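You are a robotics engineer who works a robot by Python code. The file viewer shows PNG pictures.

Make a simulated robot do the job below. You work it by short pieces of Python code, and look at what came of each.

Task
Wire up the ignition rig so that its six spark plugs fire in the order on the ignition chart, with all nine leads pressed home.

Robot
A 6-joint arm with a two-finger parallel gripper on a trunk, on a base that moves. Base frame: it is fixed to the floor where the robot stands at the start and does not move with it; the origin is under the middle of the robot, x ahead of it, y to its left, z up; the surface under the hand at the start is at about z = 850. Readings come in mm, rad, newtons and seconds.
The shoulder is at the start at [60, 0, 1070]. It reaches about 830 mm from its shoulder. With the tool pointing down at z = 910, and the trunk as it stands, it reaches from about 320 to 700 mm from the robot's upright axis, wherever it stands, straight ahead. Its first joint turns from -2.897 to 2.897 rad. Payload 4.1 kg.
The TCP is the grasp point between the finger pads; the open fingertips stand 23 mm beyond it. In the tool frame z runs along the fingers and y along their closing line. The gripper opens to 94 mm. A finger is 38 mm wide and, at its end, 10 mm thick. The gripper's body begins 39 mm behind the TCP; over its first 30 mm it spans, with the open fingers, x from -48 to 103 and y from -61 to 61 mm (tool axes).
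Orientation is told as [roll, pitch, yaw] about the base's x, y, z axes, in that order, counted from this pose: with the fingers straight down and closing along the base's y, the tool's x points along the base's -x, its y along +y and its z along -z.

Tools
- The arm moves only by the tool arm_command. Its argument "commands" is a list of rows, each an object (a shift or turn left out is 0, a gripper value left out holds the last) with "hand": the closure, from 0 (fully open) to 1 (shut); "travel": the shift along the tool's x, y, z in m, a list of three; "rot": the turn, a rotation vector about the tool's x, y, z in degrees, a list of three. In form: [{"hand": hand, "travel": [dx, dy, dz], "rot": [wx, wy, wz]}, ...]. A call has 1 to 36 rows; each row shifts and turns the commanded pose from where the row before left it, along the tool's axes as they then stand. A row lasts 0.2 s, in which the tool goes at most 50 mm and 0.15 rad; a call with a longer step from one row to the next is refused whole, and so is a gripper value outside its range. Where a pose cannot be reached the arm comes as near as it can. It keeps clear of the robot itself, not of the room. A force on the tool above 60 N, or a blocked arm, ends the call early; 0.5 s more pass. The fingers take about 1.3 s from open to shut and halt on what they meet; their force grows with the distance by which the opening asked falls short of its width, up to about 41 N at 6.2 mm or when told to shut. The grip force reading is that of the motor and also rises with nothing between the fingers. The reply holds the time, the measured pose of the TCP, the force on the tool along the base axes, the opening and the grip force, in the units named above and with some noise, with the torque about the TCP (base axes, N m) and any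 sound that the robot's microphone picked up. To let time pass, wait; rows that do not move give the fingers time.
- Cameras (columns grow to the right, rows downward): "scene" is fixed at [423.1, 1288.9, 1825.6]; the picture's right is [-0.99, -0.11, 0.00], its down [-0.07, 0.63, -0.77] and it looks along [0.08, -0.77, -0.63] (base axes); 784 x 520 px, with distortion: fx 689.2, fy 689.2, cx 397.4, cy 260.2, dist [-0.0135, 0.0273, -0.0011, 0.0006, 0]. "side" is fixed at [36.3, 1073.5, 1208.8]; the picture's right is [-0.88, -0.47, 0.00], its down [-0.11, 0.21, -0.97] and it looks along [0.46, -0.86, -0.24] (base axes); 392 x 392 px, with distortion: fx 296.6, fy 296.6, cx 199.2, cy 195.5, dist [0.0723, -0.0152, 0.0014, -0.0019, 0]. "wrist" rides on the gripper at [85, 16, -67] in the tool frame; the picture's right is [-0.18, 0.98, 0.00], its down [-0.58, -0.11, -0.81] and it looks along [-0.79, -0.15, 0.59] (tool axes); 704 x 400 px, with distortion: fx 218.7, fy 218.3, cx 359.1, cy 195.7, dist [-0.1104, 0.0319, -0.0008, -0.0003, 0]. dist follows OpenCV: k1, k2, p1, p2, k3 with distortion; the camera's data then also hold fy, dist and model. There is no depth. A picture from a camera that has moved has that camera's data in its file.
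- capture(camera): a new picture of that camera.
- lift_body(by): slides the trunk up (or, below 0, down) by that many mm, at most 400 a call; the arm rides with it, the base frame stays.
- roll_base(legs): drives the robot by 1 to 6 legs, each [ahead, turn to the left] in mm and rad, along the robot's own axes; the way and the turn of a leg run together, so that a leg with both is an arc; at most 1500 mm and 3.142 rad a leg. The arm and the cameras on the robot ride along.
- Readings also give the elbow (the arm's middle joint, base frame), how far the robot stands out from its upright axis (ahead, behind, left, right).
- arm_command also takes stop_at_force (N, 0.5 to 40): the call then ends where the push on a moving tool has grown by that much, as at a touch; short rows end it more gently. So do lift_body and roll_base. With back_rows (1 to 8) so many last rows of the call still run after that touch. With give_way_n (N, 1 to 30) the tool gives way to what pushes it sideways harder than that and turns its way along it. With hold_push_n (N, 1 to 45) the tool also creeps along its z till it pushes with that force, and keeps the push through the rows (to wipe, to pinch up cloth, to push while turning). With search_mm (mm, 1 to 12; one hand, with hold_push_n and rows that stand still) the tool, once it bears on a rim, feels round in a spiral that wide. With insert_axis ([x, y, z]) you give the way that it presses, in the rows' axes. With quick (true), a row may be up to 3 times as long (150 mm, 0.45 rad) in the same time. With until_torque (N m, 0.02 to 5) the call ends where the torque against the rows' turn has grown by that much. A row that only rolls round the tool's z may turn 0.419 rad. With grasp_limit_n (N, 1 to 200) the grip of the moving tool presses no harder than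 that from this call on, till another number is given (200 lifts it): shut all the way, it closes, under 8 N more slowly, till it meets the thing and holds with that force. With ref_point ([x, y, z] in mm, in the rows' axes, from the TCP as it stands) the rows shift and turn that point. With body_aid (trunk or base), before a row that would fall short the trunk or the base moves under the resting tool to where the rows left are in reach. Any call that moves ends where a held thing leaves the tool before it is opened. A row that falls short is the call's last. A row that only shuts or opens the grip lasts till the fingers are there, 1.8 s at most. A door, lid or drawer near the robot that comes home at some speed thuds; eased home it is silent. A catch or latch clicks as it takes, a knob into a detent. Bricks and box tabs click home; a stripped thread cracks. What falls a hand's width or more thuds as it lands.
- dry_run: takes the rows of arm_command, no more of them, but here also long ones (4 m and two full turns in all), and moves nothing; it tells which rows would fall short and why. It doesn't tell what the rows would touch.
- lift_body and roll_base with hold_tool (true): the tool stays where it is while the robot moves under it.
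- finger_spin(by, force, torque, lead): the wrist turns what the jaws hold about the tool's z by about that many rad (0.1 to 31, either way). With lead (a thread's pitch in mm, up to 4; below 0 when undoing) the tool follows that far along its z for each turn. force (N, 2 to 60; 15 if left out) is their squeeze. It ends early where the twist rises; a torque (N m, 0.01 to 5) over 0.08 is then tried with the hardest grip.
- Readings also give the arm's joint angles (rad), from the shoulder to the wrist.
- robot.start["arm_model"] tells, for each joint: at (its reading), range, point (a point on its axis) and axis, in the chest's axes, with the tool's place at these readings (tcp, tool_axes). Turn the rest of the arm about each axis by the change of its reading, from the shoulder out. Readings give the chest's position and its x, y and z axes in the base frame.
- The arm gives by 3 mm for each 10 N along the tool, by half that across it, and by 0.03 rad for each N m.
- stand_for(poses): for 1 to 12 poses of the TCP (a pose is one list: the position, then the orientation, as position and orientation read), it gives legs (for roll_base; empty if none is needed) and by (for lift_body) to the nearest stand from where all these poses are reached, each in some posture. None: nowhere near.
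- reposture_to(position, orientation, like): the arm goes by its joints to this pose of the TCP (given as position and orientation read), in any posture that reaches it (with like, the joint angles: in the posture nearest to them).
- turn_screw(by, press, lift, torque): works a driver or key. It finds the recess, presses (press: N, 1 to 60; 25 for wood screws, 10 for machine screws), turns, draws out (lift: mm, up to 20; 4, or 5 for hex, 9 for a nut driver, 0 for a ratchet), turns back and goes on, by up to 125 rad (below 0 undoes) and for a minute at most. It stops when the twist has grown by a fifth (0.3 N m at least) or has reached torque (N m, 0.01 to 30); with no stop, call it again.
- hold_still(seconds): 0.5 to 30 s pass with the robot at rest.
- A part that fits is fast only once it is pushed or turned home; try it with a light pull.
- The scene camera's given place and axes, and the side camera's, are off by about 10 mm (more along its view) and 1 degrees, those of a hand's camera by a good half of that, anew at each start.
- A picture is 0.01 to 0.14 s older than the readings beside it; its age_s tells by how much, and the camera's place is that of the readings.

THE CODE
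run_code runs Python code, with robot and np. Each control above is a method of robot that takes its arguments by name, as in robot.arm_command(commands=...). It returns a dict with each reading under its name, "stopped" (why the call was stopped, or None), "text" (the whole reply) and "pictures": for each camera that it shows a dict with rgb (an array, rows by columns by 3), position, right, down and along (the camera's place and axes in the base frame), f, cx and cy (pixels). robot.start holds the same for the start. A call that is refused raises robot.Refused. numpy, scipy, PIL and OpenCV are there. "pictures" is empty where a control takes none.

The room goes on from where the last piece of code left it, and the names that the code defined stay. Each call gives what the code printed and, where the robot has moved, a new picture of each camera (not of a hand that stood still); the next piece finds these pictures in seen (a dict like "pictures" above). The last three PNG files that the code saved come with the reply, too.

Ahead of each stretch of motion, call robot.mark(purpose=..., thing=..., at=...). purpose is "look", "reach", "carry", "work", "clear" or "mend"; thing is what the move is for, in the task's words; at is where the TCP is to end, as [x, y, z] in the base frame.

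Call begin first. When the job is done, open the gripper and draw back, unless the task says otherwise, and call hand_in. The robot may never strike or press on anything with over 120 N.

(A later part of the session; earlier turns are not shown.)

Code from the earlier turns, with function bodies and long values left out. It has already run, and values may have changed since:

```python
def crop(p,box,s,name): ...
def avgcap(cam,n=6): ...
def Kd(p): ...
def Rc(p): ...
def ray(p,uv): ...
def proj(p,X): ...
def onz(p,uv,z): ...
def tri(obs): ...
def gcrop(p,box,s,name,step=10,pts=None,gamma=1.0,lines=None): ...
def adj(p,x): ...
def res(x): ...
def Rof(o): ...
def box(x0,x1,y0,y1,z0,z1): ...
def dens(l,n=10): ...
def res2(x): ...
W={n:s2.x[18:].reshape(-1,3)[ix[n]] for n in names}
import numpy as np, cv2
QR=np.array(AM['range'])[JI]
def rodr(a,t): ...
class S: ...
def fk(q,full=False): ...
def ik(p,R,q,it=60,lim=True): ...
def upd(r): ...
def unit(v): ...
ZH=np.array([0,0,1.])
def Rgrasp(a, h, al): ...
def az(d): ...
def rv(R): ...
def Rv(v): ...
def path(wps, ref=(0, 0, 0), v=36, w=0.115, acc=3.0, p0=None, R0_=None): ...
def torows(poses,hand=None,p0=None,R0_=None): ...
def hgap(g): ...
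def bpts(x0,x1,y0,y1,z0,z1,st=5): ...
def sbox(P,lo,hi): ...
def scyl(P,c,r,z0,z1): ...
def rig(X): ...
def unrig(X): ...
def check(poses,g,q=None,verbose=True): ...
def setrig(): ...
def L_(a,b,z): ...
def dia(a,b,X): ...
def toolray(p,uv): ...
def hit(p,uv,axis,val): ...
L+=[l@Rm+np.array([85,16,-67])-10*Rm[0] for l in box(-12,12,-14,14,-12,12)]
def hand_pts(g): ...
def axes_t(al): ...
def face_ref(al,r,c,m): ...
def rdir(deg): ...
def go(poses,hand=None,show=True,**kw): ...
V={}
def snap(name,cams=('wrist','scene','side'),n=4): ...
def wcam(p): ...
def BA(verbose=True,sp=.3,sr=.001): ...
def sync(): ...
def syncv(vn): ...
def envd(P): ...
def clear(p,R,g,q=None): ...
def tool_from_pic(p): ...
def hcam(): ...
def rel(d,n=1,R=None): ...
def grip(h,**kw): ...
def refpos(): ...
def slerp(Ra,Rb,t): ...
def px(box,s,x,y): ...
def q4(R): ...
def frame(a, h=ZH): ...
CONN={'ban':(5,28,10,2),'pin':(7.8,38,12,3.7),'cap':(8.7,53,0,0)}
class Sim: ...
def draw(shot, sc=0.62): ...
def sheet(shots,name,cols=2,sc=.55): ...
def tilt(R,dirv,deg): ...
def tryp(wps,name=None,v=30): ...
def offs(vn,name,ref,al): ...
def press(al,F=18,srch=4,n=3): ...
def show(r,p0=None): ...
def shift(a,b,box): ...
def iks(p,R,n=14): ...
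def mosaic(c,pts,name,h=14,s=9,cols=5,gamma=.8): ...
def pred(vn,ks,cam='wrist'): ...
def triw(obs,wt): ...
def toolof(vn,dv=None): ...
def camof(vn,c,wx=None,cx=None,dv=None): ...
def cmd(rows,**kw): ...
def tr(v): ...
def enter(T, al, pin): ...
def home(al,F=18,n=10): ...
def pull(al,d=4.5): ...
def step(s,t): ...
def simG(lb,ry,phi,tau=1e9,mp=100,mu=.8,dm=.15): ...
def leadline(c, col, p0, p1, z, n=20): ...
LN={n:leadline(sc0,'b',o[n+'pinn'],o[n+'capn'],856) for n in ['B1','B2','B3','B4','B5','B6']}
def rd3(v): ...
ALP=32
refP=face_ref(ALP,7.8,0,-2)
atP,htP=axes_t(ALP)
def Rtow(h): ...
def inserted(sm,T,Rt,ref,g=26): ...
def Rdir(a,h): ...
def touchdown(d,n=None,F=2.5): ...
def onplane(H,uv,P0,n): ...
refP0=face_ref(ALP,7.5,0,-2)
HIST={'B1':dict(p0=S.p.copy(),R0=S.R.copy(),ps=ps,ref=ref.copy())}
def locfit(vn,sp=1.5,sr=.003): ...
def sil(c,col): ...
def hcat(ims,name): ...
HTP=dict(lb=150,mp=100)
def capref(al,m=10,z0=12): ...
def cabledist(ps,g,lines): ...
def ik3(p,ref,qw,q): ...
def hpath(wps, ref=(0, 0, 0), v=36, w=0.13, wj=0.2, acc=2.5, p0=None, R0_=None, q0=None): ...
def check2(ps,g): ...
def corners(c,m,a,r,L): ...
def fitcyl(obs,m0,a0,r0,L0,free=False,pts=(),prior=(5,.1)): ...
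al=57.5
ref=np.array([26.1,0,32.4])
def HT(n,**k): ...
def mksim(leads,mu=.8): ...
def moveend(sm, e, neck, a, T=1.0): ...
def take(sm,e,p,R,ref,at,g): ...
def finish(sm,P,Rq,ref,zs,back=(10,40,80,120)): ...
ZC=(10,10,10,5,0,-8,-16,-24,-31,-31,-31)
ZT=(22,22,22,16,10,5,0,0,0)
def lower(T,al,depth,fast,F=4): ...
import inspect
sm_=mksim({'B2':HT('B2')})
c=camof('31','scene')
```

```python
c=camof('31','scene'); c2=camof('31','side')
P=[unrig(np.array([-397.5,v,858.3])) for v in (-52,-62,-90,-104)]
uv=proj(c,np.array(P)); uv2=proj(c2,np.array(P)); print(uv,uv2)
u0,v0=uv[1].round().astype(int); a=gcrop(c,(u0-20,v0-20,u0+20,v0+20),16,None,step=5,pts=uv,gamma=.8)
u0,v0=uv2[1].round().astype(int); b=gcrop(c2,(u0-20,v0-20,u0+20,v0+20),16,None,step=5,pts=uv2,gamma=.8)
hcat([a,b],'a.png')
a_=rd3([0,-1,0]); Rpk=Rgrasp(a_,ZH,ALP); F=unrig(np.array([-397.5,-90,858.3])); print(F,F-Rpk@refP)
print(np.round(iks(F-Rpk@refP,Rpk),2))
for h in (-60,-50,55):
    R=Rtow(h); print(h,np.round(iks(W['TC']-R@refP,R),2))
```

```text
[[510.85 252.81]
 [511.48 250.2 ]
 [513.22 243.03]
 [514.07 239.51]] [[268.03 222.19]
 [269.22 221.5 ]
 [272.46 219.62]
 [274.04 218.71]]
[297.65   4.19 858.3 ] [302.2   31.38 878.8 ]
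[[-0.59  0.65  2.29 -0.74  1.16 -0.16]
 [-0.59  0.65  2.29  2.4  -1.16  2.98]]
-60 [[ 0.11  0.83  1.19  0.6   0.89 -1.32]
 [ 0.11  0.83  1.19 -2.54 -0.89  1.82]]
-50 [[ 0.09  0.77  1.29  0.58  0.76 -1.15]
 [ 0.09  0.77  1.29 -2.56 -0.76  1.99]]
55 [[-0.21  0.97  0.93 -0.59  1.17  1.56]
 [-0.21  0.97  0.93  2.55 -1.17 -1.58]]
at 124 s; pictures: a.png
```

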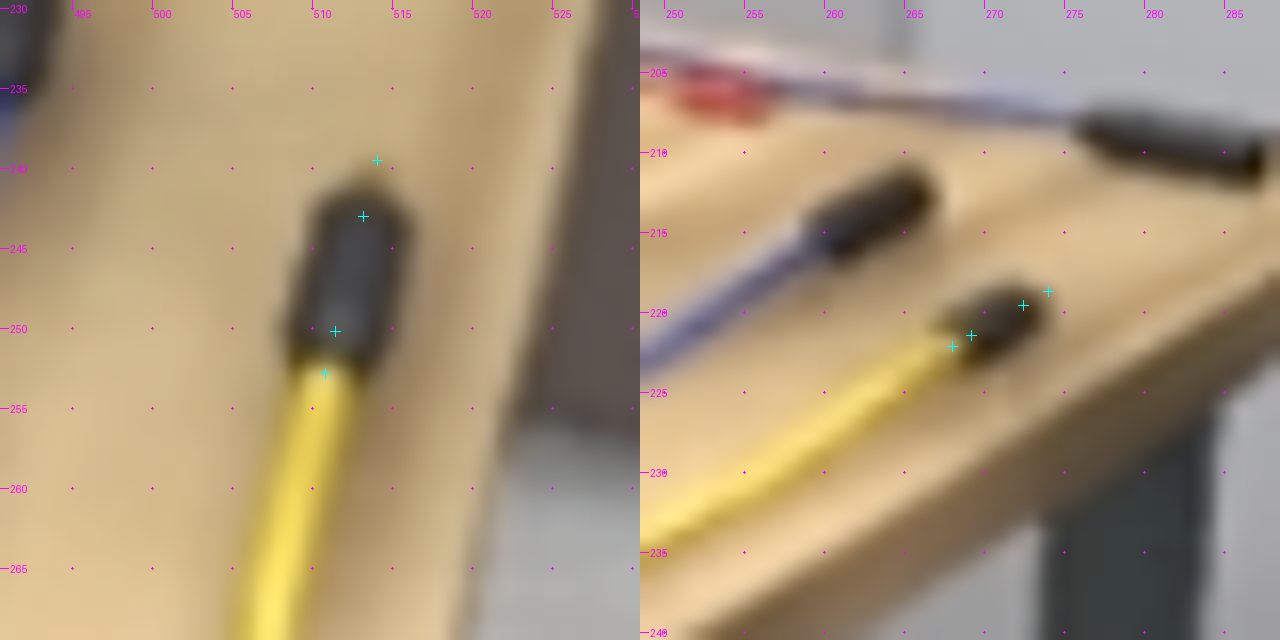

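```python
from scipy.optimize import brentq
def archP(A,B,L=356.,n=40,bow=(0,0,0)):
    A=np.array(A,float);B=np.array(B,float); t=np.linspace(0,1,200)[:,None]
    def cv(k): return (1-t)**3*A+3*(1-t)**2*t*(A+ZH*k+bow)+3*(1-t)*t*t*(B+ZH*k+bow)+t**3*B
    ln=lambda k:np.linalg.norm(np.diff(cv(k),axis=0),axis=1).sum()-L
    P=cv(brentq(ln,1,500)); s=np.r_[0,np.cumsum(np.linalg.norm(np.diff(P,axis=0),axis=1))]
    return np.array([np.interp(np.linspace(0,s[-1],n),s,P[:,i]) for i in range(3)]).T
def neckof(k): return rig(W[k])+ZH*(21 if k[0]=='p' else 38)
INST={'B1':('T6','p4')}
def world(lying,inst=None,extra={}):
    inst=INST if inst is None else inst
    d={n:HT(n) for n in lying}; d.update(extra)
    for n,(a,b) in inst.items():
        d[n]=dict(P=ARCH.get(n,archP(neckof(a),neckof(b))),ends=('pin','pin' if n=='Y' else 'cap'),r=3.7,rho=.06,L=356.,**HTP)
    sm=mksim(d)
    for n,(a,b) in inst.items():
        moveend(sm,n+'A',neckof(a),-ZH,.1); moveend(sm,n+'B',neckof(b),-ZH,.1)
    sm.step(.5); return sm
ARCH={}
import time; t0=time.time()
sm=world(['Y','B2','B3','B4','B5']); print(time.time()-t0)
L=sm.line('B1'); print(L.round(0))
c=camof('31','scene'); c2=camof('31','side')
a=gcrop(c,(320,130,440,250),6,None,step=0,lines=[proj(c,unrig(L))]); b=gcrop(c2,(160,130,240,210),9,None,step=0,lines=[proj(c2,unrig(L))]); hcat([a,b],'a.png')
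print(ZT,ZC,HTP)
```

```text
2.1000876426696777
Traceback (most recent call last):
  File "code89", line 22, in <module>
    L=sm.line('B1'); print(L.round(0))
                           ^^^^^^^
AttributeError: 'tuple' object has no attribute 'round'. Did you mean: 'count'?
at 124 s; pictures: none, as the robot has not moved
```

```python
o=sm.line('B1'); print([np.shape(x) for x in o]); L=o[0]; print(np.round(L)); print(o[1:])
c=camof('31','scene'); c2=camof('31','side')
a=gcrop(c,(320,130,440,250),6,None,step=0,lines=[proj(c,unrig(L))]); b=gcrop(c2,(160,130,240,210),9,None,step=0,lines=[proj(c2,unrig(L))]); hcat([a,b],'a.png')
print(ZT,ZC,HTP); print(sm.end('B1A'),sm.end('YA'))
```

```text
[(19, 3), (2, 2, 3)]
[[ -38.   -0.  995.]
 [ -37.    0. 1015.]
 [ -36.    1. 1035.]
 [ -35.    1. 1055.]
 [ -37.    0. 1074.]
 [ -43.   -2. 1093.]
 [ -54.   -5. 1110.]
 [ -69.  -10. 1121.]
 [ -87.  -15. 1126.]
 [-106.  -21. 1123.]
 [-121.  -26. 1111.]
 [-132.  -29. 1095.]
 [-137.  -31. 1076.]
 [-137.  -31. 1056.]
 [-134.  -30. 1037.]
 [-129.  -28. 1017.]
 [-124.  -27.  999.]
 [-119.  -25.  979.]
 [-117.  -25.  960.]]
([array([[-37.83,  -0.05, 995.36],
       [-37.86,  -0.06, 957.36]]), array([[-117.07,  -24.77,  959.66],
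       [-117.  ,  -24.75,  907.16]])],)
(22, 22, 22, 16, 10, 5, 0, 0, 0) (10, 10, 10, 5, 0, -8, -16, -24, -31, -31, -31) {'lb': 150, 'mp': 100}
(array([-37.83,  -0.05, 995.36]), array([-0., -0., -1.])) (array([-397.59,  -55.63,  857.94]), array([-0.  , -1.  ,  0.05]))
at 124 s; pictures: a.png
```

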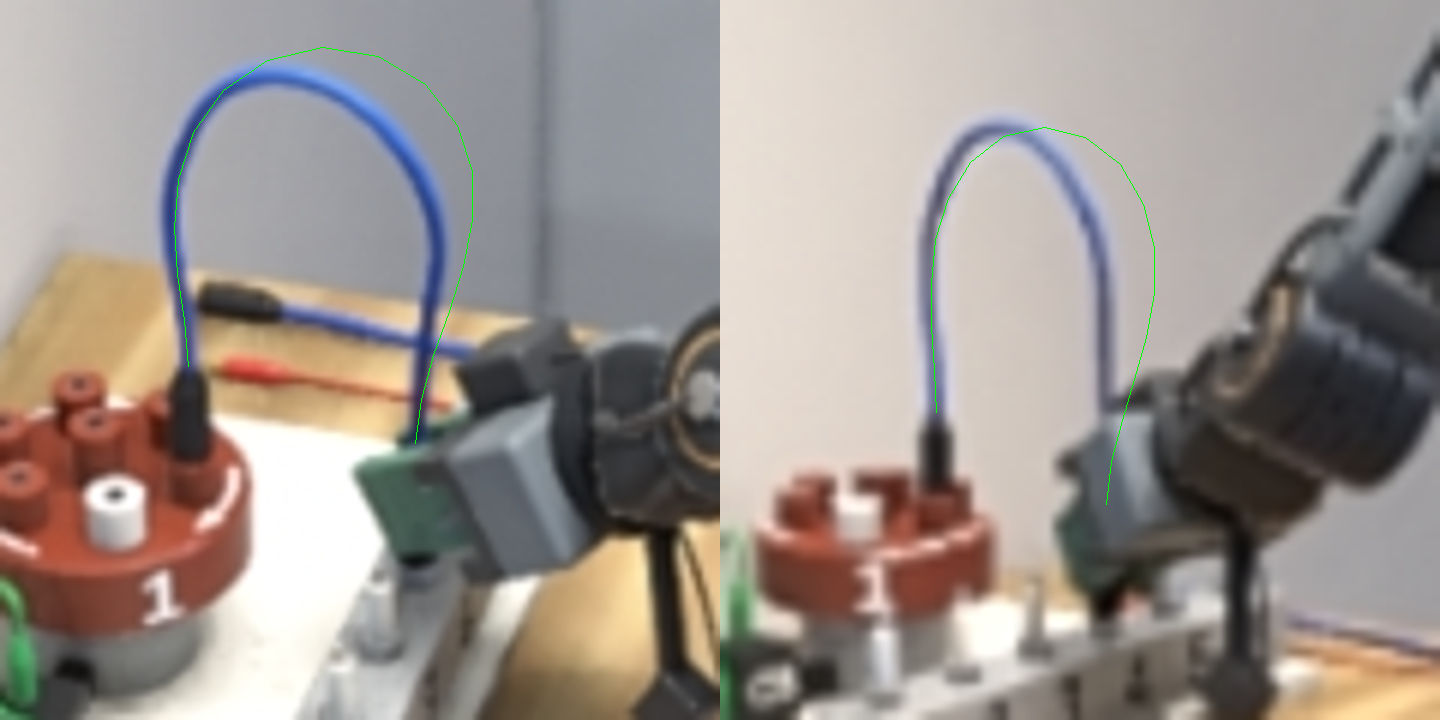

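```python
def U(*x): return unrig(np.array(x,float))
sm=world(['Y','B2','B3','B4','B5']); 
aY=rd3([0,-1,0]); Rpk=Rgrasp(aY,ZH,ALP); Fy=U(-396.8,-90,858.3); ppk=Fy-Rpk@refP; qpk=ik(ppk,Rpk,np.array([-0.59,0.65,2.29,-0.74,1.16,-0.16]))[0]
take(sm,'YA',ppk,Rpk,refP,atP,14.2); st0=sm.save(); L0={n:sm.line(n)[0].copy() for n in sm.L}
def rep(sm,e):
    nk,a=sm.end(e); print(e,'neck',nk.round(0),'dir',a.round(2),'moved',{n:int(np.linalg.norm(sm.line(n)[0]-L0[n],axis=1).max()) for n in sm.L if n!=e[:-1]})
def trial(wps,name,Rq,e,st=None,p0=None,R0=None,q0=None,ref_=None,g=14.2,zs=None,fin=True):
    ref_=refP if ref_ is None else ref_
    ps=hpath(wps,ref_,p0=p0,R0_=R0,q0=q0); ok=check2(ps,g)
    sm.load(st); sh=[]
    k=len(ps)
    for seg in np.array_split(np.arange(k),3): sm.run([ps[i] for i in seg]); sh.append(sm.shot())
    rep(sm,e)
    if fin:
        a,b=finish(sm,W[name],Rq,ref_,ZT if zs is None else zs); rep(sm,e); sh.append(b)
    return ps,sh
Rq=Rtow(-60); dr=rdir(40)
wps=[(U(-396,-85,920),Rgrasp(rd3([0,-1,-.15]),ZH,ALP)),
     (U(-370,-60,1020),Rdir([0.1,-.7,-.7],[0,-.7,.7])),
     (U(-290,-50,1075),tilt(Rtow(-70),rdir(70),22)),
     (U(-130,-75,1080),tilt(Rtow(-60),rdir(40),24)),
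     (U(-30,-35,1030),tilt(Rq,rdir(35),15)),
     (W['TC']+ZH*24,Rq)]
t0=time.time(); ps,sh=trial(wps,'TC',Rq,'YB',st0,ppk,Rpk,qpk); print(time.time()-t0); sheet(sh,'a.png')
print(cabledist(ps,14,[unrig(L0['B1'])]))
```

```text
rows 24 err 0.0 limit margin 0.18 j6 0.55 1.18 end [ 0.11  0.8   1.16  0.58  0.93 -1.28] {'finger': (7.0, 'table', 0), 'body': (18.9, 'table', 0), 'cam': (81.0, 'p6', 23), 'arm': (80.5, 'table', 0)}
YB neck [-215.  130. 1000.] dir [-0.51  0.33 -0.8 ] moved {'B2': 0, 'B3': 0, 'B4': 0, 'B5': 0, 'B1': 50}
YB neck [-183.  150.  898.] dir [-0.42  0.15 -0.89] moved {'B2': 0, 'B3': 0, 'B4': 0, 'B5': 0, 'B1': 3}
27.82840895652771
[229, 223, 213, 206, 203, 200, 196, 192, 186, 179, 171, 158, 129, 95, 66, 45, 29, 20, 17, 2, 4, 3, 0, -1]
at 124 s; pictures: a.png
```

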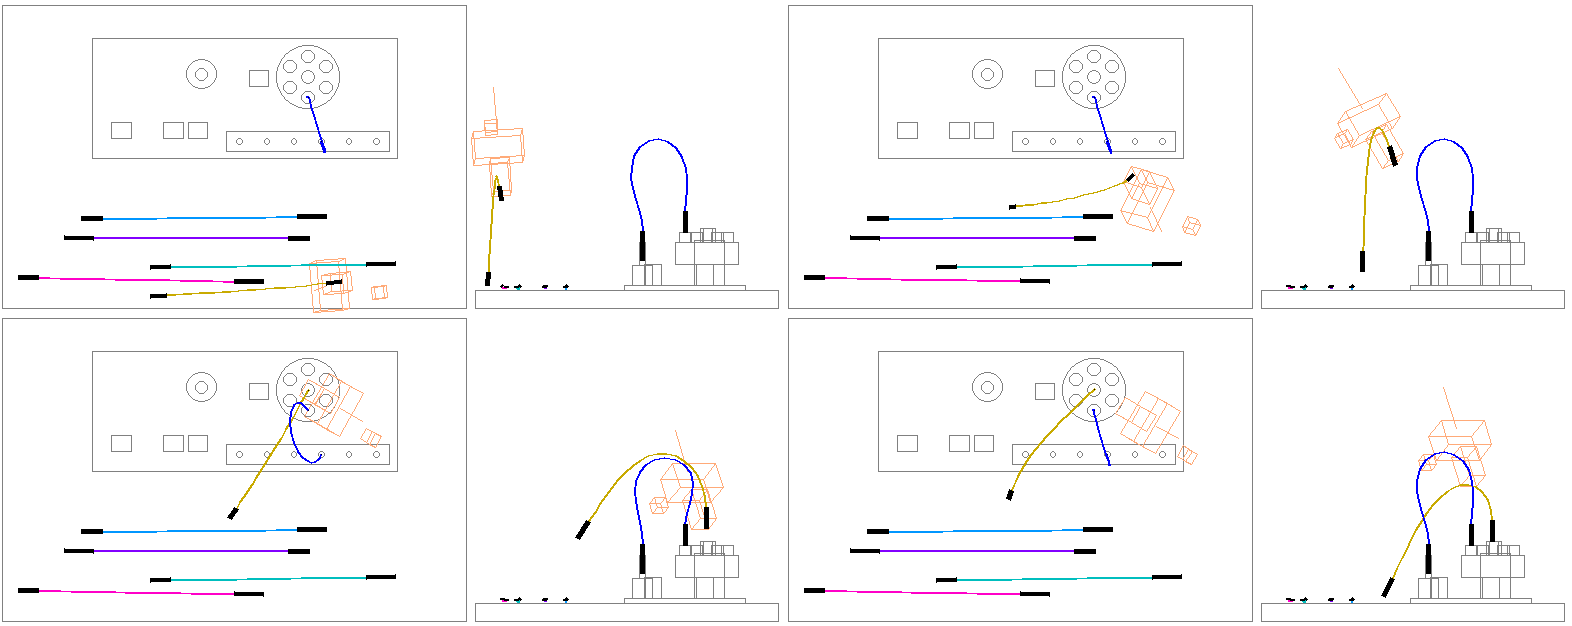

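```python
for h in (-60,-70,-80,-90,-100):
    R=Rtow(h); p=W['TC']-R@refP; q,e=ik(p,R,np.array([0.11,0.83,1.19,0.6,0.89,-1.32])); print(h,q.round(2),round(e,1),cabledist([(p+ZH*24,R),(p,R)],14,[unrig(L0['B1'])]),clear(p,R,23,q))
Rq=Rtow(-85)
wps=[(U(-396,-85,920),Rgrasp(rd3([0,-1,-.15]),ZH,ALP)),
     (U(-370,-70,1020),Rdir([0.1,-.7,-.7],[0,-.7,.7])),
     (U(-280,-65,1085),tilt(Rtow(-85),rdir(70),22)),
     (U(-110,-60,1090),tilt(Rq,rdir(45),22)),
     (U(0,-20,1045),tilt(Rq,rdir(38),14)),
     (W['TC']+ZH*24,Rq)]
t0=time.time(); ps,sh=trial(wps,'TC',Rq,'YB',st0,ppk,Rpk,qpk); print(time.time()-t0); sheet(sh,'a.png')
print(cabledist(ps,14,[unrig(L0['B1'])]))
```

```text
-60 [ 0.11  0.83  1.19  0.6   0.89 -1.32] 0.0 [-1, -1] [(-0.7, 'finger', 'T6boot'), (34.4, 'body', 'T6boot'), (57.6, 'cam', 'p6'), (129.2, 'arm', 'T6boot')]
-70 [ 0.12  0.89  1.07  0.61  1.04 -1.46] 0.0 [3, 3] [(2.2, 'finger', 'T6boot'), (37.5, 'body', 'T6boot'), (64.6, 'cam', 'p6'), (123.6, 'arm', 'wall')]
-80 [ 0.13  0.98  0.91  0.59  1.19 -1.57] 0.0 [8, 9] [(4.0, 'finger', 'T6boot'), (40.9, 'body', 'T6boot'), (81.0, 'cam', 'p6'), (105.2, 'arm', 'wall')]
-90 [ 0.14  1.09  0.7   0.57  1.37 -1.66] 0.0 [11, 13] [(4.9, 'finger', 'T5'), (44.4, 'body', 'T6boot'), (90.0, 'cam', 'cap'), (86.7, 'arm', 'wall')]
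-100 [ 0.14  1.4   0.11  0.56  1.7  -1.66] 1.4 [13, 14] [(4.9, 'finger', 'T5'), (47.8, 'body', 'T6boot'), (90.0, 'cam', 'cap'), (70.0, 'arm', 'wall')]
rows 24 err 0.0 limit margin 0.16 j6 0.96 1.32 end [ 0.14  1.01  0.78  0.57  1.32 -1.59] {'finger': (6.8, 'table', 0), 'body': (18.7, 'table', 0), 'cam': (102.6, 'T5', 23), 'arm': (80.3, 'table', 0)}
YB neck [-141.  164.  901.] dir [-0.29  0.09 -0.95] moved {'B2': 0, 'B3': 0, 'B4': 0, 'B5': 0, 'B1': 0}
YB neck [-145.  171.  900.] dir [-0.31  0.11 -0.94] moved {'B2': 0, 'B3': 0, 'B4': 0, 'B5': 0, 'B1': 0}
33.297637701034546
[229, 223, 214, 207, 204, 202, 198, 194, 184, 173, 159, 134, 101, 70, 40, 21, 14, 19, 22, 14, 13, 10, 11, 11]
at 124 s; pictures: a.png
```

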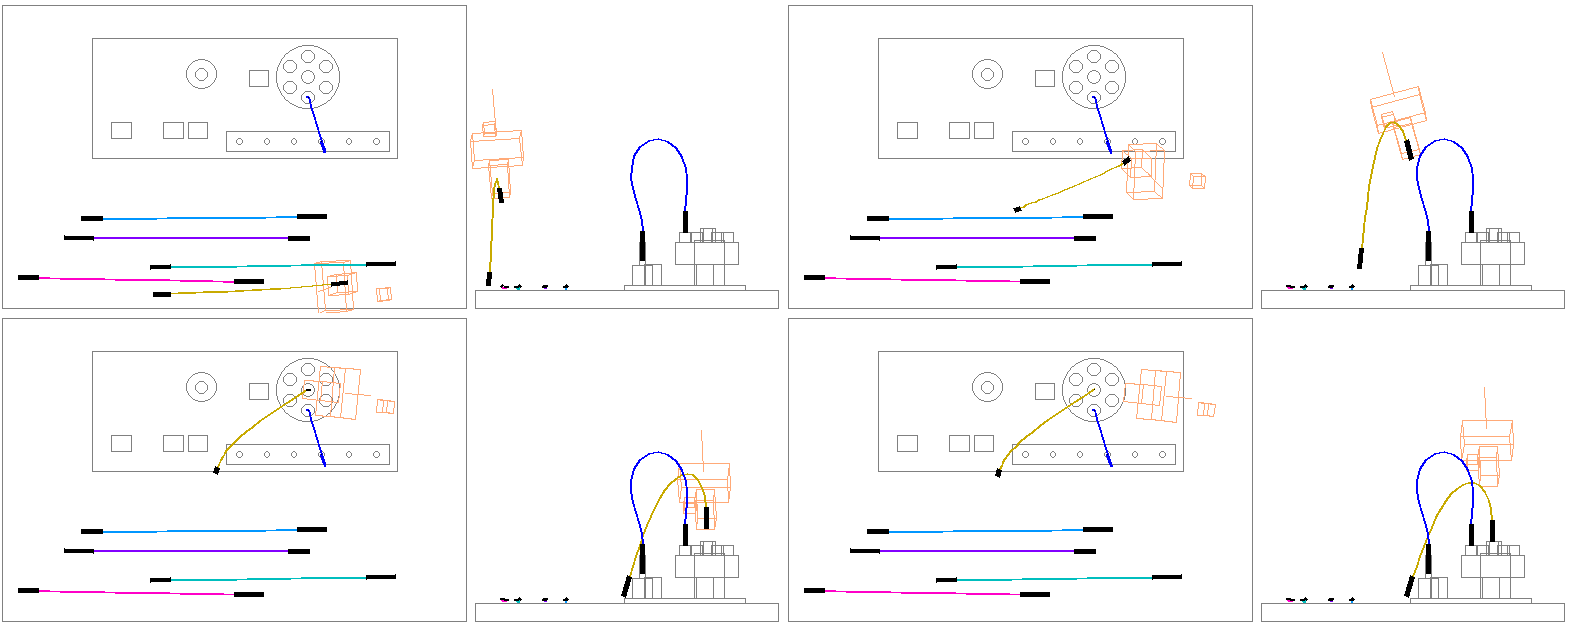

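```python
Rq=Rtow(-80)
wY=[(U(-396,-85,920),Rgrasp(rd3([0,-1,-.15]),ZH,ALP)),
     (U(-370,-75,1020),Rdir([0.1,-.7,-.7],[0,-.7,.7])),
     (U(-280,-75,1088),tilt(Rtow(-85),rdir(55),22)),
     (U(-110,-65,1092),tilt(Rq,rdir(28),22)),
     (U(-3,-22,1048),tilt(Rq,rdir(22),14)),
     (W['TC']+ZH*24,Rq)]
ps,sh=trial(wY,'TC',Rq,'YB',st0,ppk,Rpk,qpk); sheet(sh,'a.png')
print(cabledist(ps,14,[unrig(L0['B1'])]))
# the way there
sync(); p0=S.p.copy(); R0=S.R.copy(); pr=p0+R0@refP
wps=[(pr-R0[:,2]*35+ZH*5,R0),(U(-215,15,1010),.25),(U(-350,-65,975),.8),(Fy+ZH*32,Rpk,qpk)]
ps1=hpath(wps,refP); check2(ps1,[26]*4+[32]*(len(ps1)-4)); print(cabledist(ps1,26,[unrig(L0[n]) for n in L0 if n!='B1']))
print([tuple(rig(p).round().astype(int)) for p,R in ps1])
```

```text
rows 24 err 0.0 limit margin 0.16 j6 0.85 1.24 end [ 0.13  0.96  0.88  0.58  1.24 -1.54] {'finger': (6.9, 'table', 0), 'body': (18.8, 'table', 0), 'cam': (99.0, 'p6', 23), 'arm': (80.4, 'table', 0)}
YB neck [-155.  140.  901.] dir [-0.27 -0.01 -0.96] moved {'B2': 0, 'B3': 0, 'B4': 0, 'B5': 0, 'B1': 0}
YB neck [-160.  147.  901.] dir [-0.3  -0.01 -0.95] moved {'B2': 0, 'B3': 0, 'B4': 0, 'B5': 0, 'B1': 0}
[229, 223, 213, 206, 203, 200, 197, 193, 186, 178, 169, 145, 113, 82, 52, 33, 21, 23, 28, 16, 13, 9, 10, 8]
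rows 25 err 0.0 limit margin 0.11 j6 0.72 1.22 end [-0.59  0.54  2.32 -0.72  1.22 -0.22] {'finger': (2.9, 'p4', 0), 'body': (38.5, 'p4', 0), 'cam': (42.6, 'table', 0), 'arm': (103.5, 'table', 24)}
[32, 44, 64, 82, 95, 103, 112, 115, 122, 128, 130, 128, 125, 123, 117, 111, 106, 100, 89, 76, 62, 50, 38, 31, 29]
[(np.int64(-133), np.int64(-20), np.int64(953)), (np.int64(-149), np.int64(-14), np.int64(966)), (np.int64(-175), np.int64(-2), np.int64(986)), (np.int64(-197), np.int64(10), np.int64(1003)), (np.int64(-214), np.int64(19), np.int64(1014)), (np.int64(-231), np.int64(24), np.int64(1023)), (np.int64(-246), np.int64(24), np.int64(1026)), (np.int64(-261), np.int64(21), np.int64(1026)), (np.int64(-274), np.int64(15), np.int64(1025)), (np.int64(-287), np.int64(9), np.int64(1024)), (np.int64(-299), np.int64(2), np.int64(1022)), (np.int64(-310), np.int64(-6), np.int64(1020)), (np.int64(-321), np.int64(-13), np.int64(1018)), (np.int64(-331), np.int64(-21), np.int64(1014)), (np.int64(-341), np.int64(-28), np.int64(1011)), (np.int64(-350), np.int64(-35), np.int64(1007)), (np.int64(-359), np.int64(-41), np.int64(1002)), (np.int64(-367), np.int64(-46), np.int64(996)), (np.int64(-374), np.int64(-50), np.int64(987)), (np.int64(-380), np.int64(-53), np.int64(974)), (np.int64(-385), np.int64(-56), np.int64(960)), (np.int64(-389), np.int64(-58), np.int64(943)), (np.int64(-393), np.int64(-60), np.int64(926)), (np.int64(-396), np.int64(-62), np.int64(915)), (np.int64(-397), np.int64(-62), np.int64(911))]
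at 124 s; pictures: a.png
```

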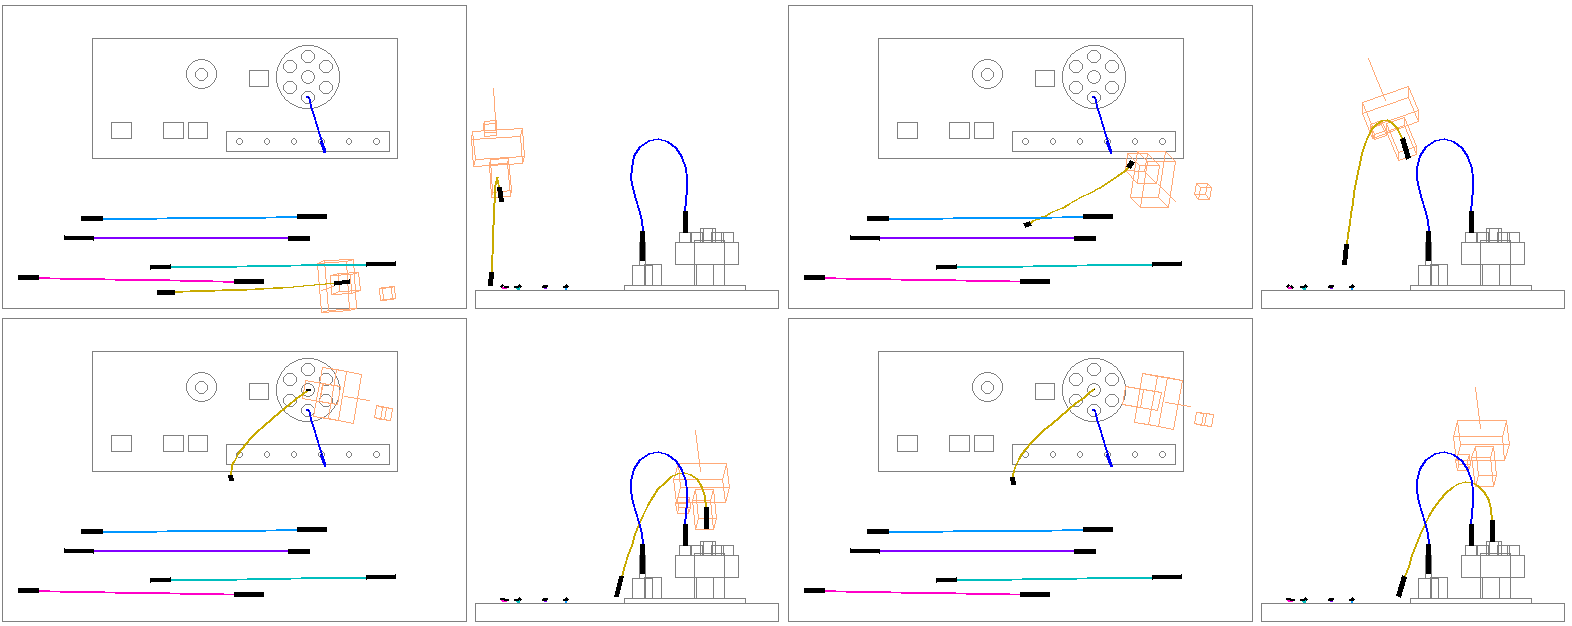

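```python
np.set_printoptions(suppress=True,precision=2,legacy='1.25')
hs=[hgap(27)]*3+[hgap(32)]*(len(ps1)-3)
rows=torows(ps1,hs); print(rows[0],rows[5]['hand'])
d=robot.dry_run(commands=rows); print(d['text'][:300])
if 'fall short' not in d['text'].split('\n')[0] or 'no row' in d['text'].lower():
    print('ok?')
```

```text
{'travel': [-0.0011054985817508657, -7.543674269620619e-05, -0.006917884101065055], 'rot': [-0.019043013103824384, 0.018313679341430706, 0.32877628582727203], 'hand': 0.7127659574468085} 0.6595744680851063
every row is in reach
ok?
at 124 s; pictures: scene, wrist, side
```

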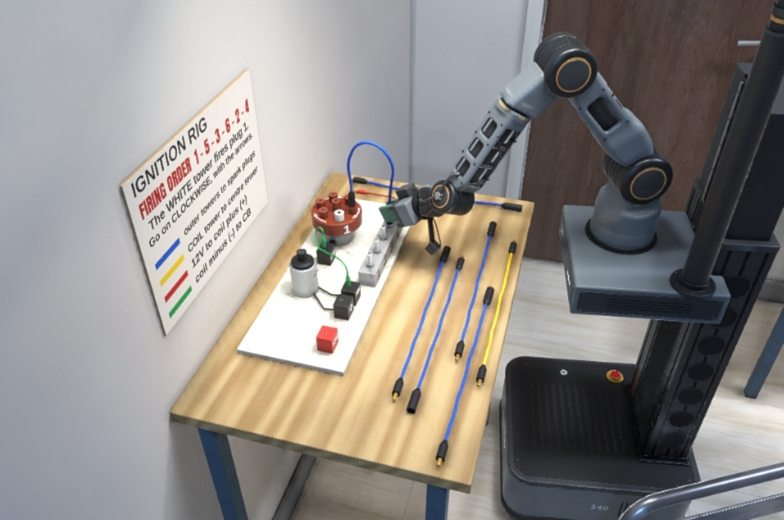

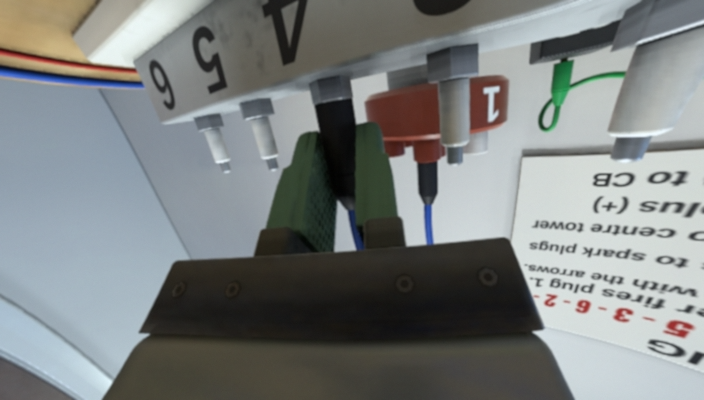

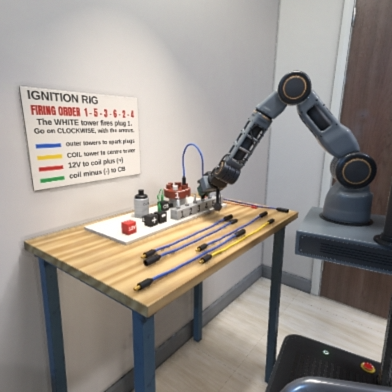

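```python
robot.mark(purpose='clear',thing='blue lead cap on spark plug 4',at=S.p.tolist())
grip(hgap(27))
robot.mark(purpose='reach',thing='yellow lead (end for the centre tower)',at=ppk.tolist())
r=go(ps1,hs)
snap('32'); H=hcam()
c=camof('32','wrist'); P=np.array([Fy-aY*s for s in (-14,0,28,38)]); uv=proj(c,P); print(uv)
gcrop(c,(270,60,430,220),6,'a.png',pts=list(uv)+list(corners(c,Fy,aY,7.5,28)))
```

```text
gap 27.5 gf 0.1 F [ 0.2  0.4 -0.5] p [574.6  27.2 948.3] None []
t 131.0 p [304.5  33.6 913.1] err [1.61 2.33 2.3 ] [ 51.03 -40.48  -0.96] F [ 0.3  0.3 -0.9] M [0.01, 0.03, -0.02] gap 32.3 gf 0.1 q [-0.59  0.55  2.3  -0.72  1.23 -0.22] cz 1069.3 | None ["joints allow a turn about the tool's z of: [3.142, -2.793]"]
[[353.56  31.97]
 [366.8   62.31]
 [387.48 110.69]
 [393.39 124.84]]
at 131 s; pictures: scene, wrist, side, a.png
```

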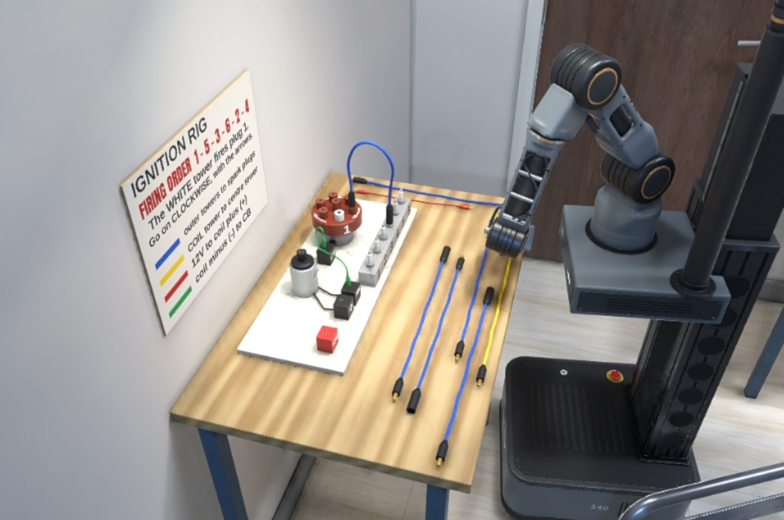

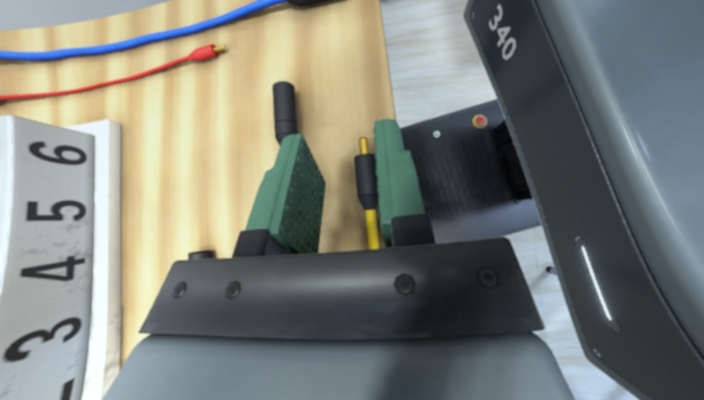

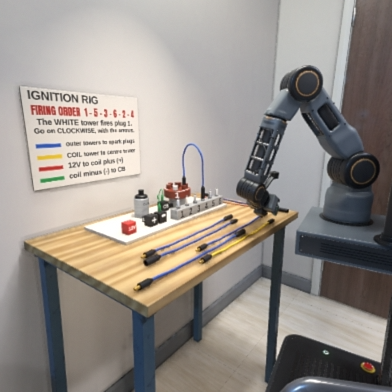

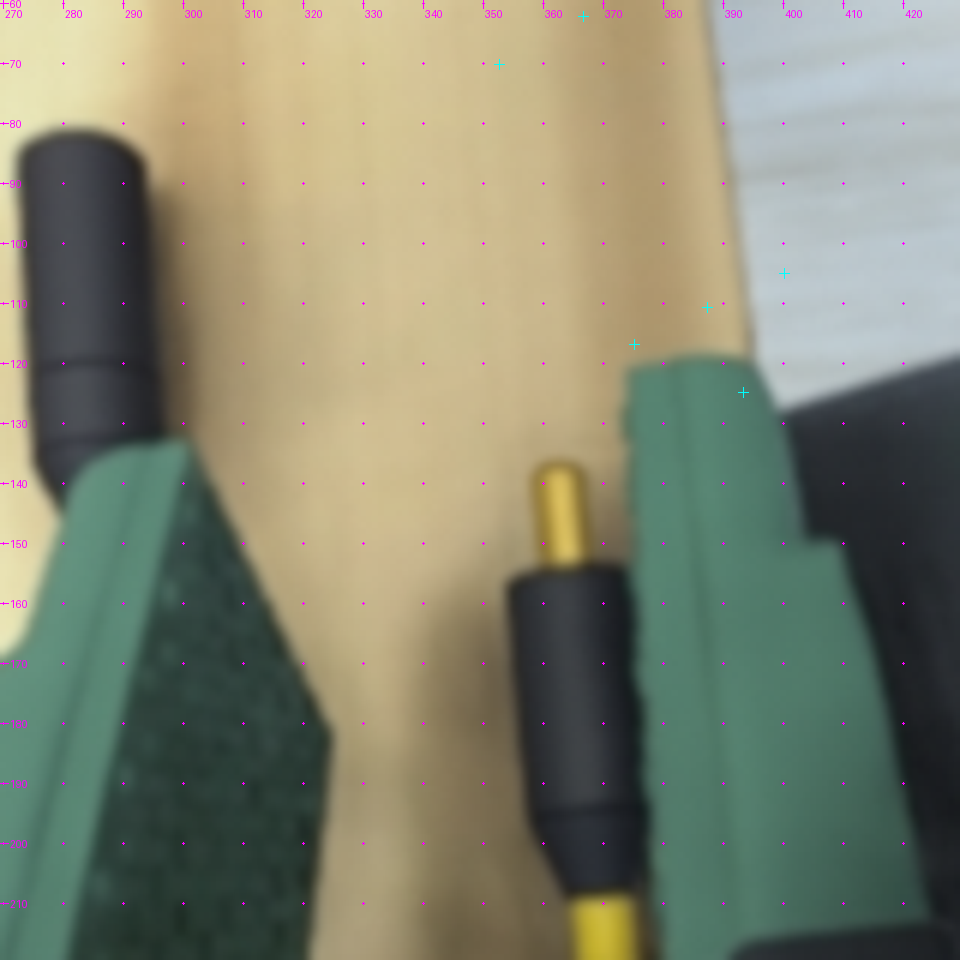

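```python
print(r['text']); print(r['orientation']); print(S.R); print(fk(S.q)[1]); print(Rpk); print(ps1[-1][1])
w=V['32']['wrist']; print(w['right'],w['down'],w['along'],w['position'])
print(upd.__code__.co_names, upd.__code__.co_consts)
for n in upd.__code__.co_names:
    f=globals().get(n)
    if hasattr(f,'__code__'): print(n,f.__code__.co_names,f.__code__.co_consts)
```

```text
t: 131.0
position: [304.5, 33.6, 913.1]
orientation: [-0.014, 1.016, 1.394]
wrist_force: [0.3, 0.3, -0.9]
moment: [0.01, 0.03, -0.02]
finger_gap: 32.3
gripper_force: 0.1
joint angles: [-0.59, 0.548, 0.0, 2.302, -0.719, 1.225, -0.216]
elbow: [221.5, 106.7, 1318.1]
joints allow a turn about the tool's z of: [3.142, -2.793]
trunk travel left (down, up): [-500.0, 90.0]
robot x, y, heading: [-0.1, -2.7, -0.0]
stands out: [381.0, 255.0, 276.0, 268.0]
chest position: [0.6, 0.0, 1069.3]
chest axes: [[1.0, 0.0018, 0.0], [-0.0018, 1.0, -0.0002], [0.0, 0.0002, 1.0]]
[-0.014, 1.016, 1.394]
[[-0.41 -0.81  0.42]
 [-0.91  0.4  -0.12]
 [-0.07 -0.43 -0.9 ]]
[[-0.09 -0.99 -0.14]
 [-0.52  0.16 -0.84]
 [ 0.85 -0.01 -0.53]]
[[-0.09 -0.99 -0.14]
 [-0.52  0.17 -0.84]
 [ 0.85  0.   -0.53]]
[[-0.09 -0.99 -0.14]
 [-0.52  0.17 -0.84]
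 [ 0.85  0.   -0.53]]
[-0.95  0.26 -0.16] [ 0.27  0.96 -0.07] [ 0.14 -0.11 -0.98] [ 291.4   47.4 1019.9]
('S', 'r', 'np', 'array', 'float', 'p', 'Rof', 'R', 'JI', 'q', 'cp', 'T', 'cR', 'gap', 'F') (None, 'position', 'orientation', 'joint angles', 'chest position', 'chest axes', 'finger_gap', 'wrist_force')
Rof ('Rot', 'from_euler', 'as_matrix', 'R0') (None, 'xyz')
at 131 s; pictures: none, as the robot has not moved
```

```python
R0=np.diag([-1.,1,-1]); upd(r); print(np.degrees(rv(S.R@Rpk.T)))
import types,dis
used=set()
def walk(co):
    for i in dis.get_instructions(co):
        if i.opname=='LOAD_GLOBAL': used.add(i.argval)
    for k in co.co_consts:
        if isinstance(k,types.CodeType): walk(k)
for k,f in list(globals().items()):
    if isinstance(f,types.FunctionType) and f.__globals__ is globals(): walk(f.__code__)
for f in Sim.__dict__.values():
    if isinstance(f,types.FunctionType): walk(f.__code__)
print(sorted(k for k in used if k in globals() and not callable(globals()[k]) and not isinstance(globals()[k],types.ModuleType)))
V['32']['R']=S.R.copy()
c=camof('32','wrist'); uv=proj(c,np.array([Fy-aY*s for s in (-14,0,28,38)])); print(uv)
for px in [(362.5,137.5),(364.3,154.5),(368.3,194.5),(370,208)]: print(rig(onz(c,np.array(px),858.3)))
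```

```text
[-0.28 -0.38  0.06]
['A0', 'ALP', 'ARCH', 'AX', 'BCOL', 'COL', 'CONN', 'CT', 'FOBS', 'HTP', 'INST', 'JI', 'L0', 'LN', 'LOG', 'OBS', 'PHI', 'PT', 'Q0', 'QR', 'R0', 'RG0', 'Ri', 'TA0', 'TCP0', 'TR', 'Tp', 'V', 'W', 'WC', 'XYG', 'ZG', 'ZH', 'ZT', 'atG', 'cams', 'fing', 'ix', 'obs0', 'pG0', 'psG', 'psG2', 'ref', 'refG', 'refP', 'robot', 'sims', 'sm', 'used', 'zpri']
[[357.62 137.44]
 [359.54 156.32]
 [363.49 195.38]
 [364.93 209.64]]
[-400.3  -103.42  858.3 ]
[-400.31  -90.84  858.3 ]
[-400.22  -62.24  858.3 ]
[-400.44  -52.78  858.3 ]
at 131 s; pictures: none, as the robot has not moved
```

```python
Fy=U(-400.3,-90.3,858.3); ppk=Fy-Rpk@refP
robot.mark(purpose='reach',thing='yellow lead (end for the centre tower)',at=ppk.tolist())
sync(); ps=path([(Fy+ZH*4,Rpk)],refP,v=14); go(ps); touchdown(9)
snap('33',('wrist',)); c=camof('33','wrist'); print(rig(S.p+S.R@refP0))
def pinview(vn,file='a.png',box=(305,105,405,225)):
    Hh=hcam(); pts=[proj(Hh,refP0+atP*14),proj(Hh,refP0)]+list(corners(Hh,refP0,atP,7.5,28)); return gcrop(V[vn]['wrist'],box,8,file,step=5,pts=pts,gamma=.7)
pinview('33')
```

```text
t 132.6 p [300.2  29.4 882.3] err [ 0.81 -2.15 -0.5 ] [ 0.21  0.12 -0.29] F [-0.4  0.7 -0.3] M [0.0, 0.02, 0.01] gap 32.3 gf 0.1 q [-0.59  0.64  2.3  -0.73  1.16 -0.17] cz 1069.3 | None ["joints allow a turn about the tool's z of: [3.142, -2.793]"]
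t 133.9 moved [-0.39  0.54 -3.7 ] F [0.  0.  0.6] M [ 0.01 -0.03 -0.04] gap 32.3 ["stopped in row 4: the force on the tool changed by as much as was asked; the commanded pose now lies on the row's line, as far along as the tool got"]
[-399.78  -91.67  857.71]
at 134 s; pictures: scene, wrist, side, a.png
```

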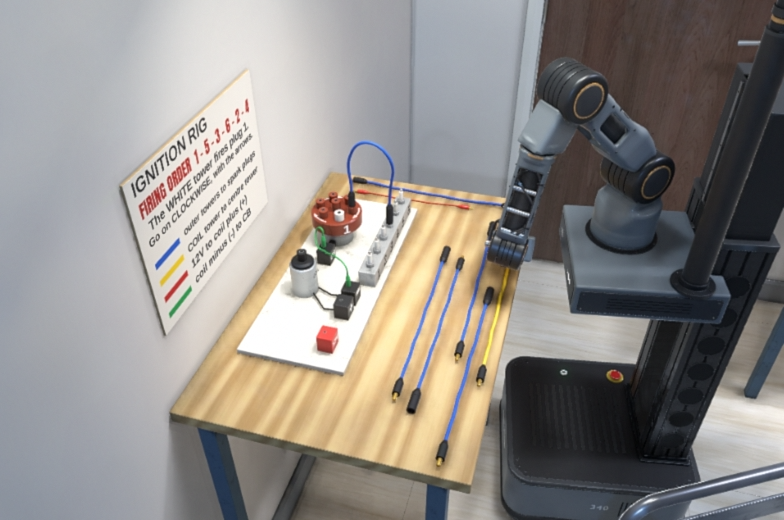

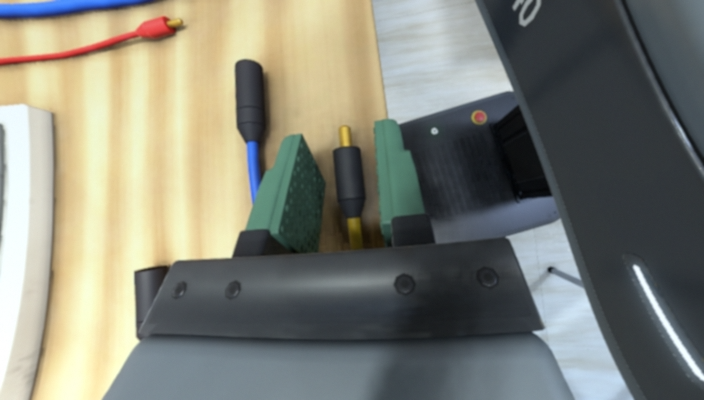

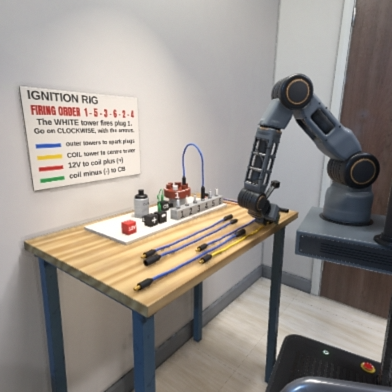

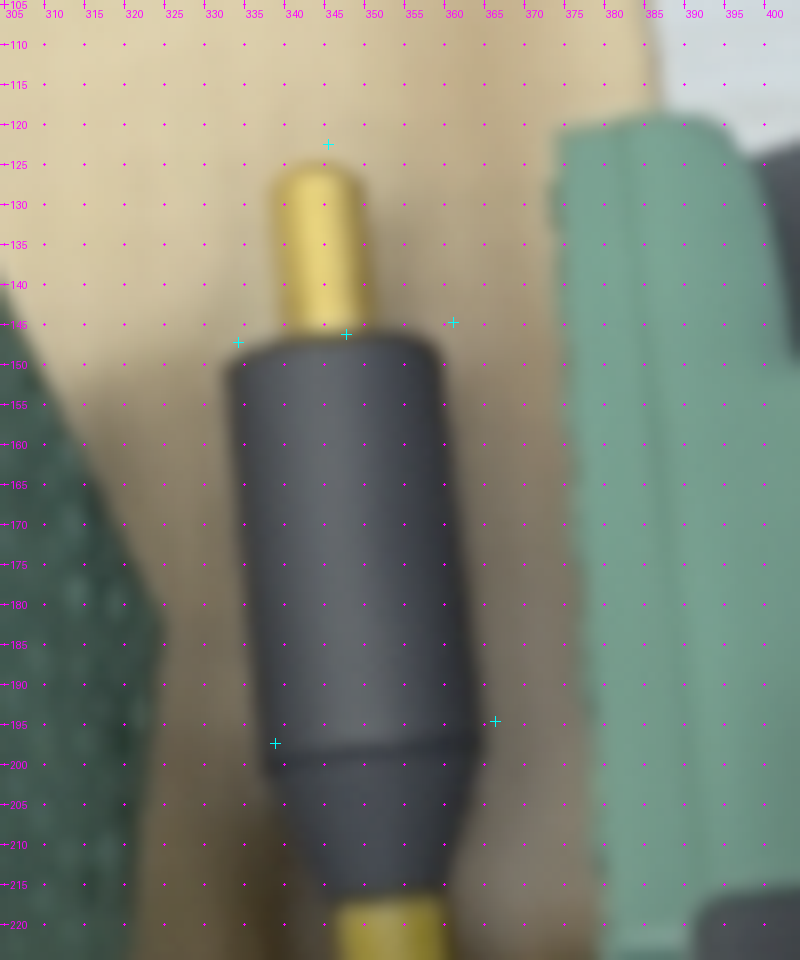

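```python
X=onplane(hcam(),np.array([346.2,149.3]),refP0,htP); off=(X-refP0)@atP; print(X-refP0,off)
cmd([dict(tr(atP*off),hand=hgap(28)),{'hand':1.0}])
snap('34',('wrist',)); pinview('34')
```

```text
[-0.82 -1.07 -1.31] -1.5448051058202112
t 134.8 moved [-0.92  1.27 -0.5 ] F [-0.71  0.59  0.6 ] M [0.02 0.01 0.  ] gap 14.4 []
at 135 s; pictures: scene, wrist, side, a.png
```

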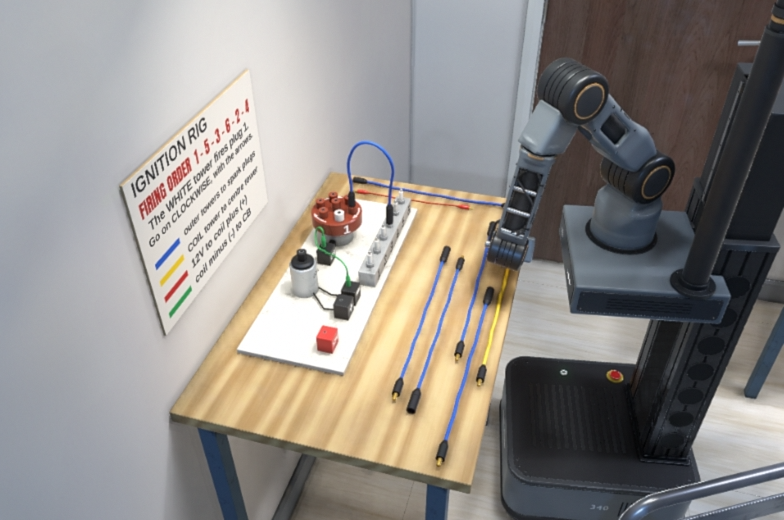

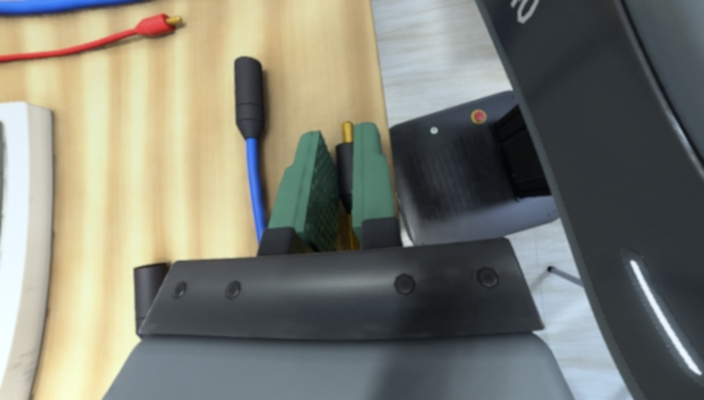

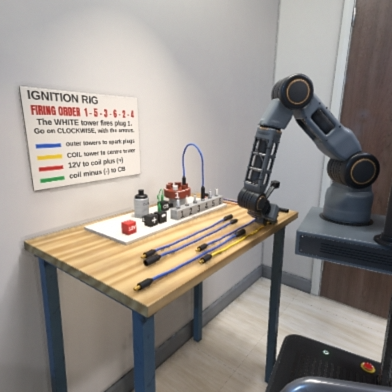

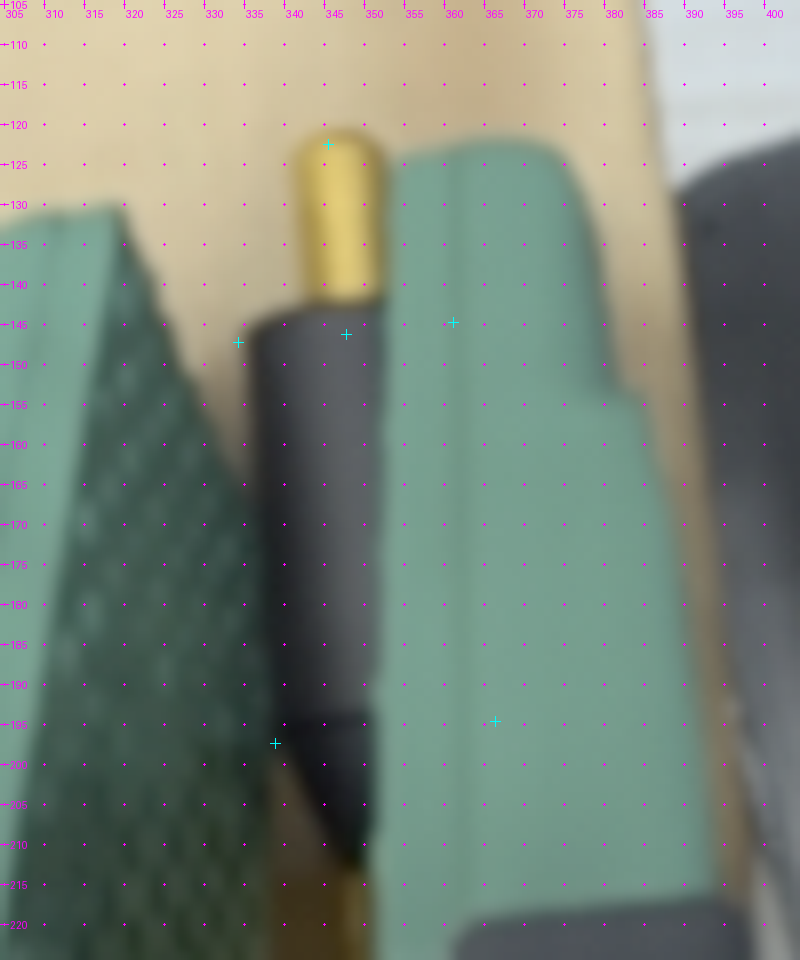

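```python
ref=refP0+atP*.6; al=ALP
wY=[(U(-399,-86,920),Rgrasp(rd3([0,-1,-.15]),ZH,ALP)),
     (U(-372,-75,1020),Rdir([0.1,-.7,-.7],[0,-.7,.7])),
     (U(-280,-75,1088),tilt(Rtow(-85),rdir(45),22)),
     (U(-110,-65,1092),tilt(Rq,rdir(14),24)),
     (U(-3,-22,1048),tilt(Rq,rdir(10),16)),
     (W['TC']+ZH*24,Rq)]
ps,sh=trial(wY,'TC',Rq,'YB',st0,ppk,Rpk,qpk); sheet(sh,'a.png')
print(cabledist(ps,14,[unrig(L0['B1'])]))
```

```text
rows 25 err 0.0 limit margin 0.15 j6 0.81 1.24 end [ 0.13  0.96  0.88  0.58  1.24 -1.54] {'finger': (6.8, 'table', 0), 'body': (18.7, 'table', 0), 'cam': (99.0, 'p6', 24), 'arm': (80.5, 'table', 0)}
YB neck [-184.  105.  900.] dir [-0.31 -0.08 -0.95] moved {'B2': 0, 'B3': 0, 'B4': 0, 'B5': 0, 'B1': 0}
YB neck [-191.  110.  900.] dir [-0.34 -0.08 -0.94] moved {'B2': 0, 'B3': 0, 'B4': 0, 'B5': 0, 'B1': 0}
[232, 226, 216, 209, 206, 203, 199, 195, 190, 183, 176, 160, 133, 101, 71, 45, 30, 20, 26, 24, 15, 12, 9, 10, 8]
at 135 s; pictures: a.png
```

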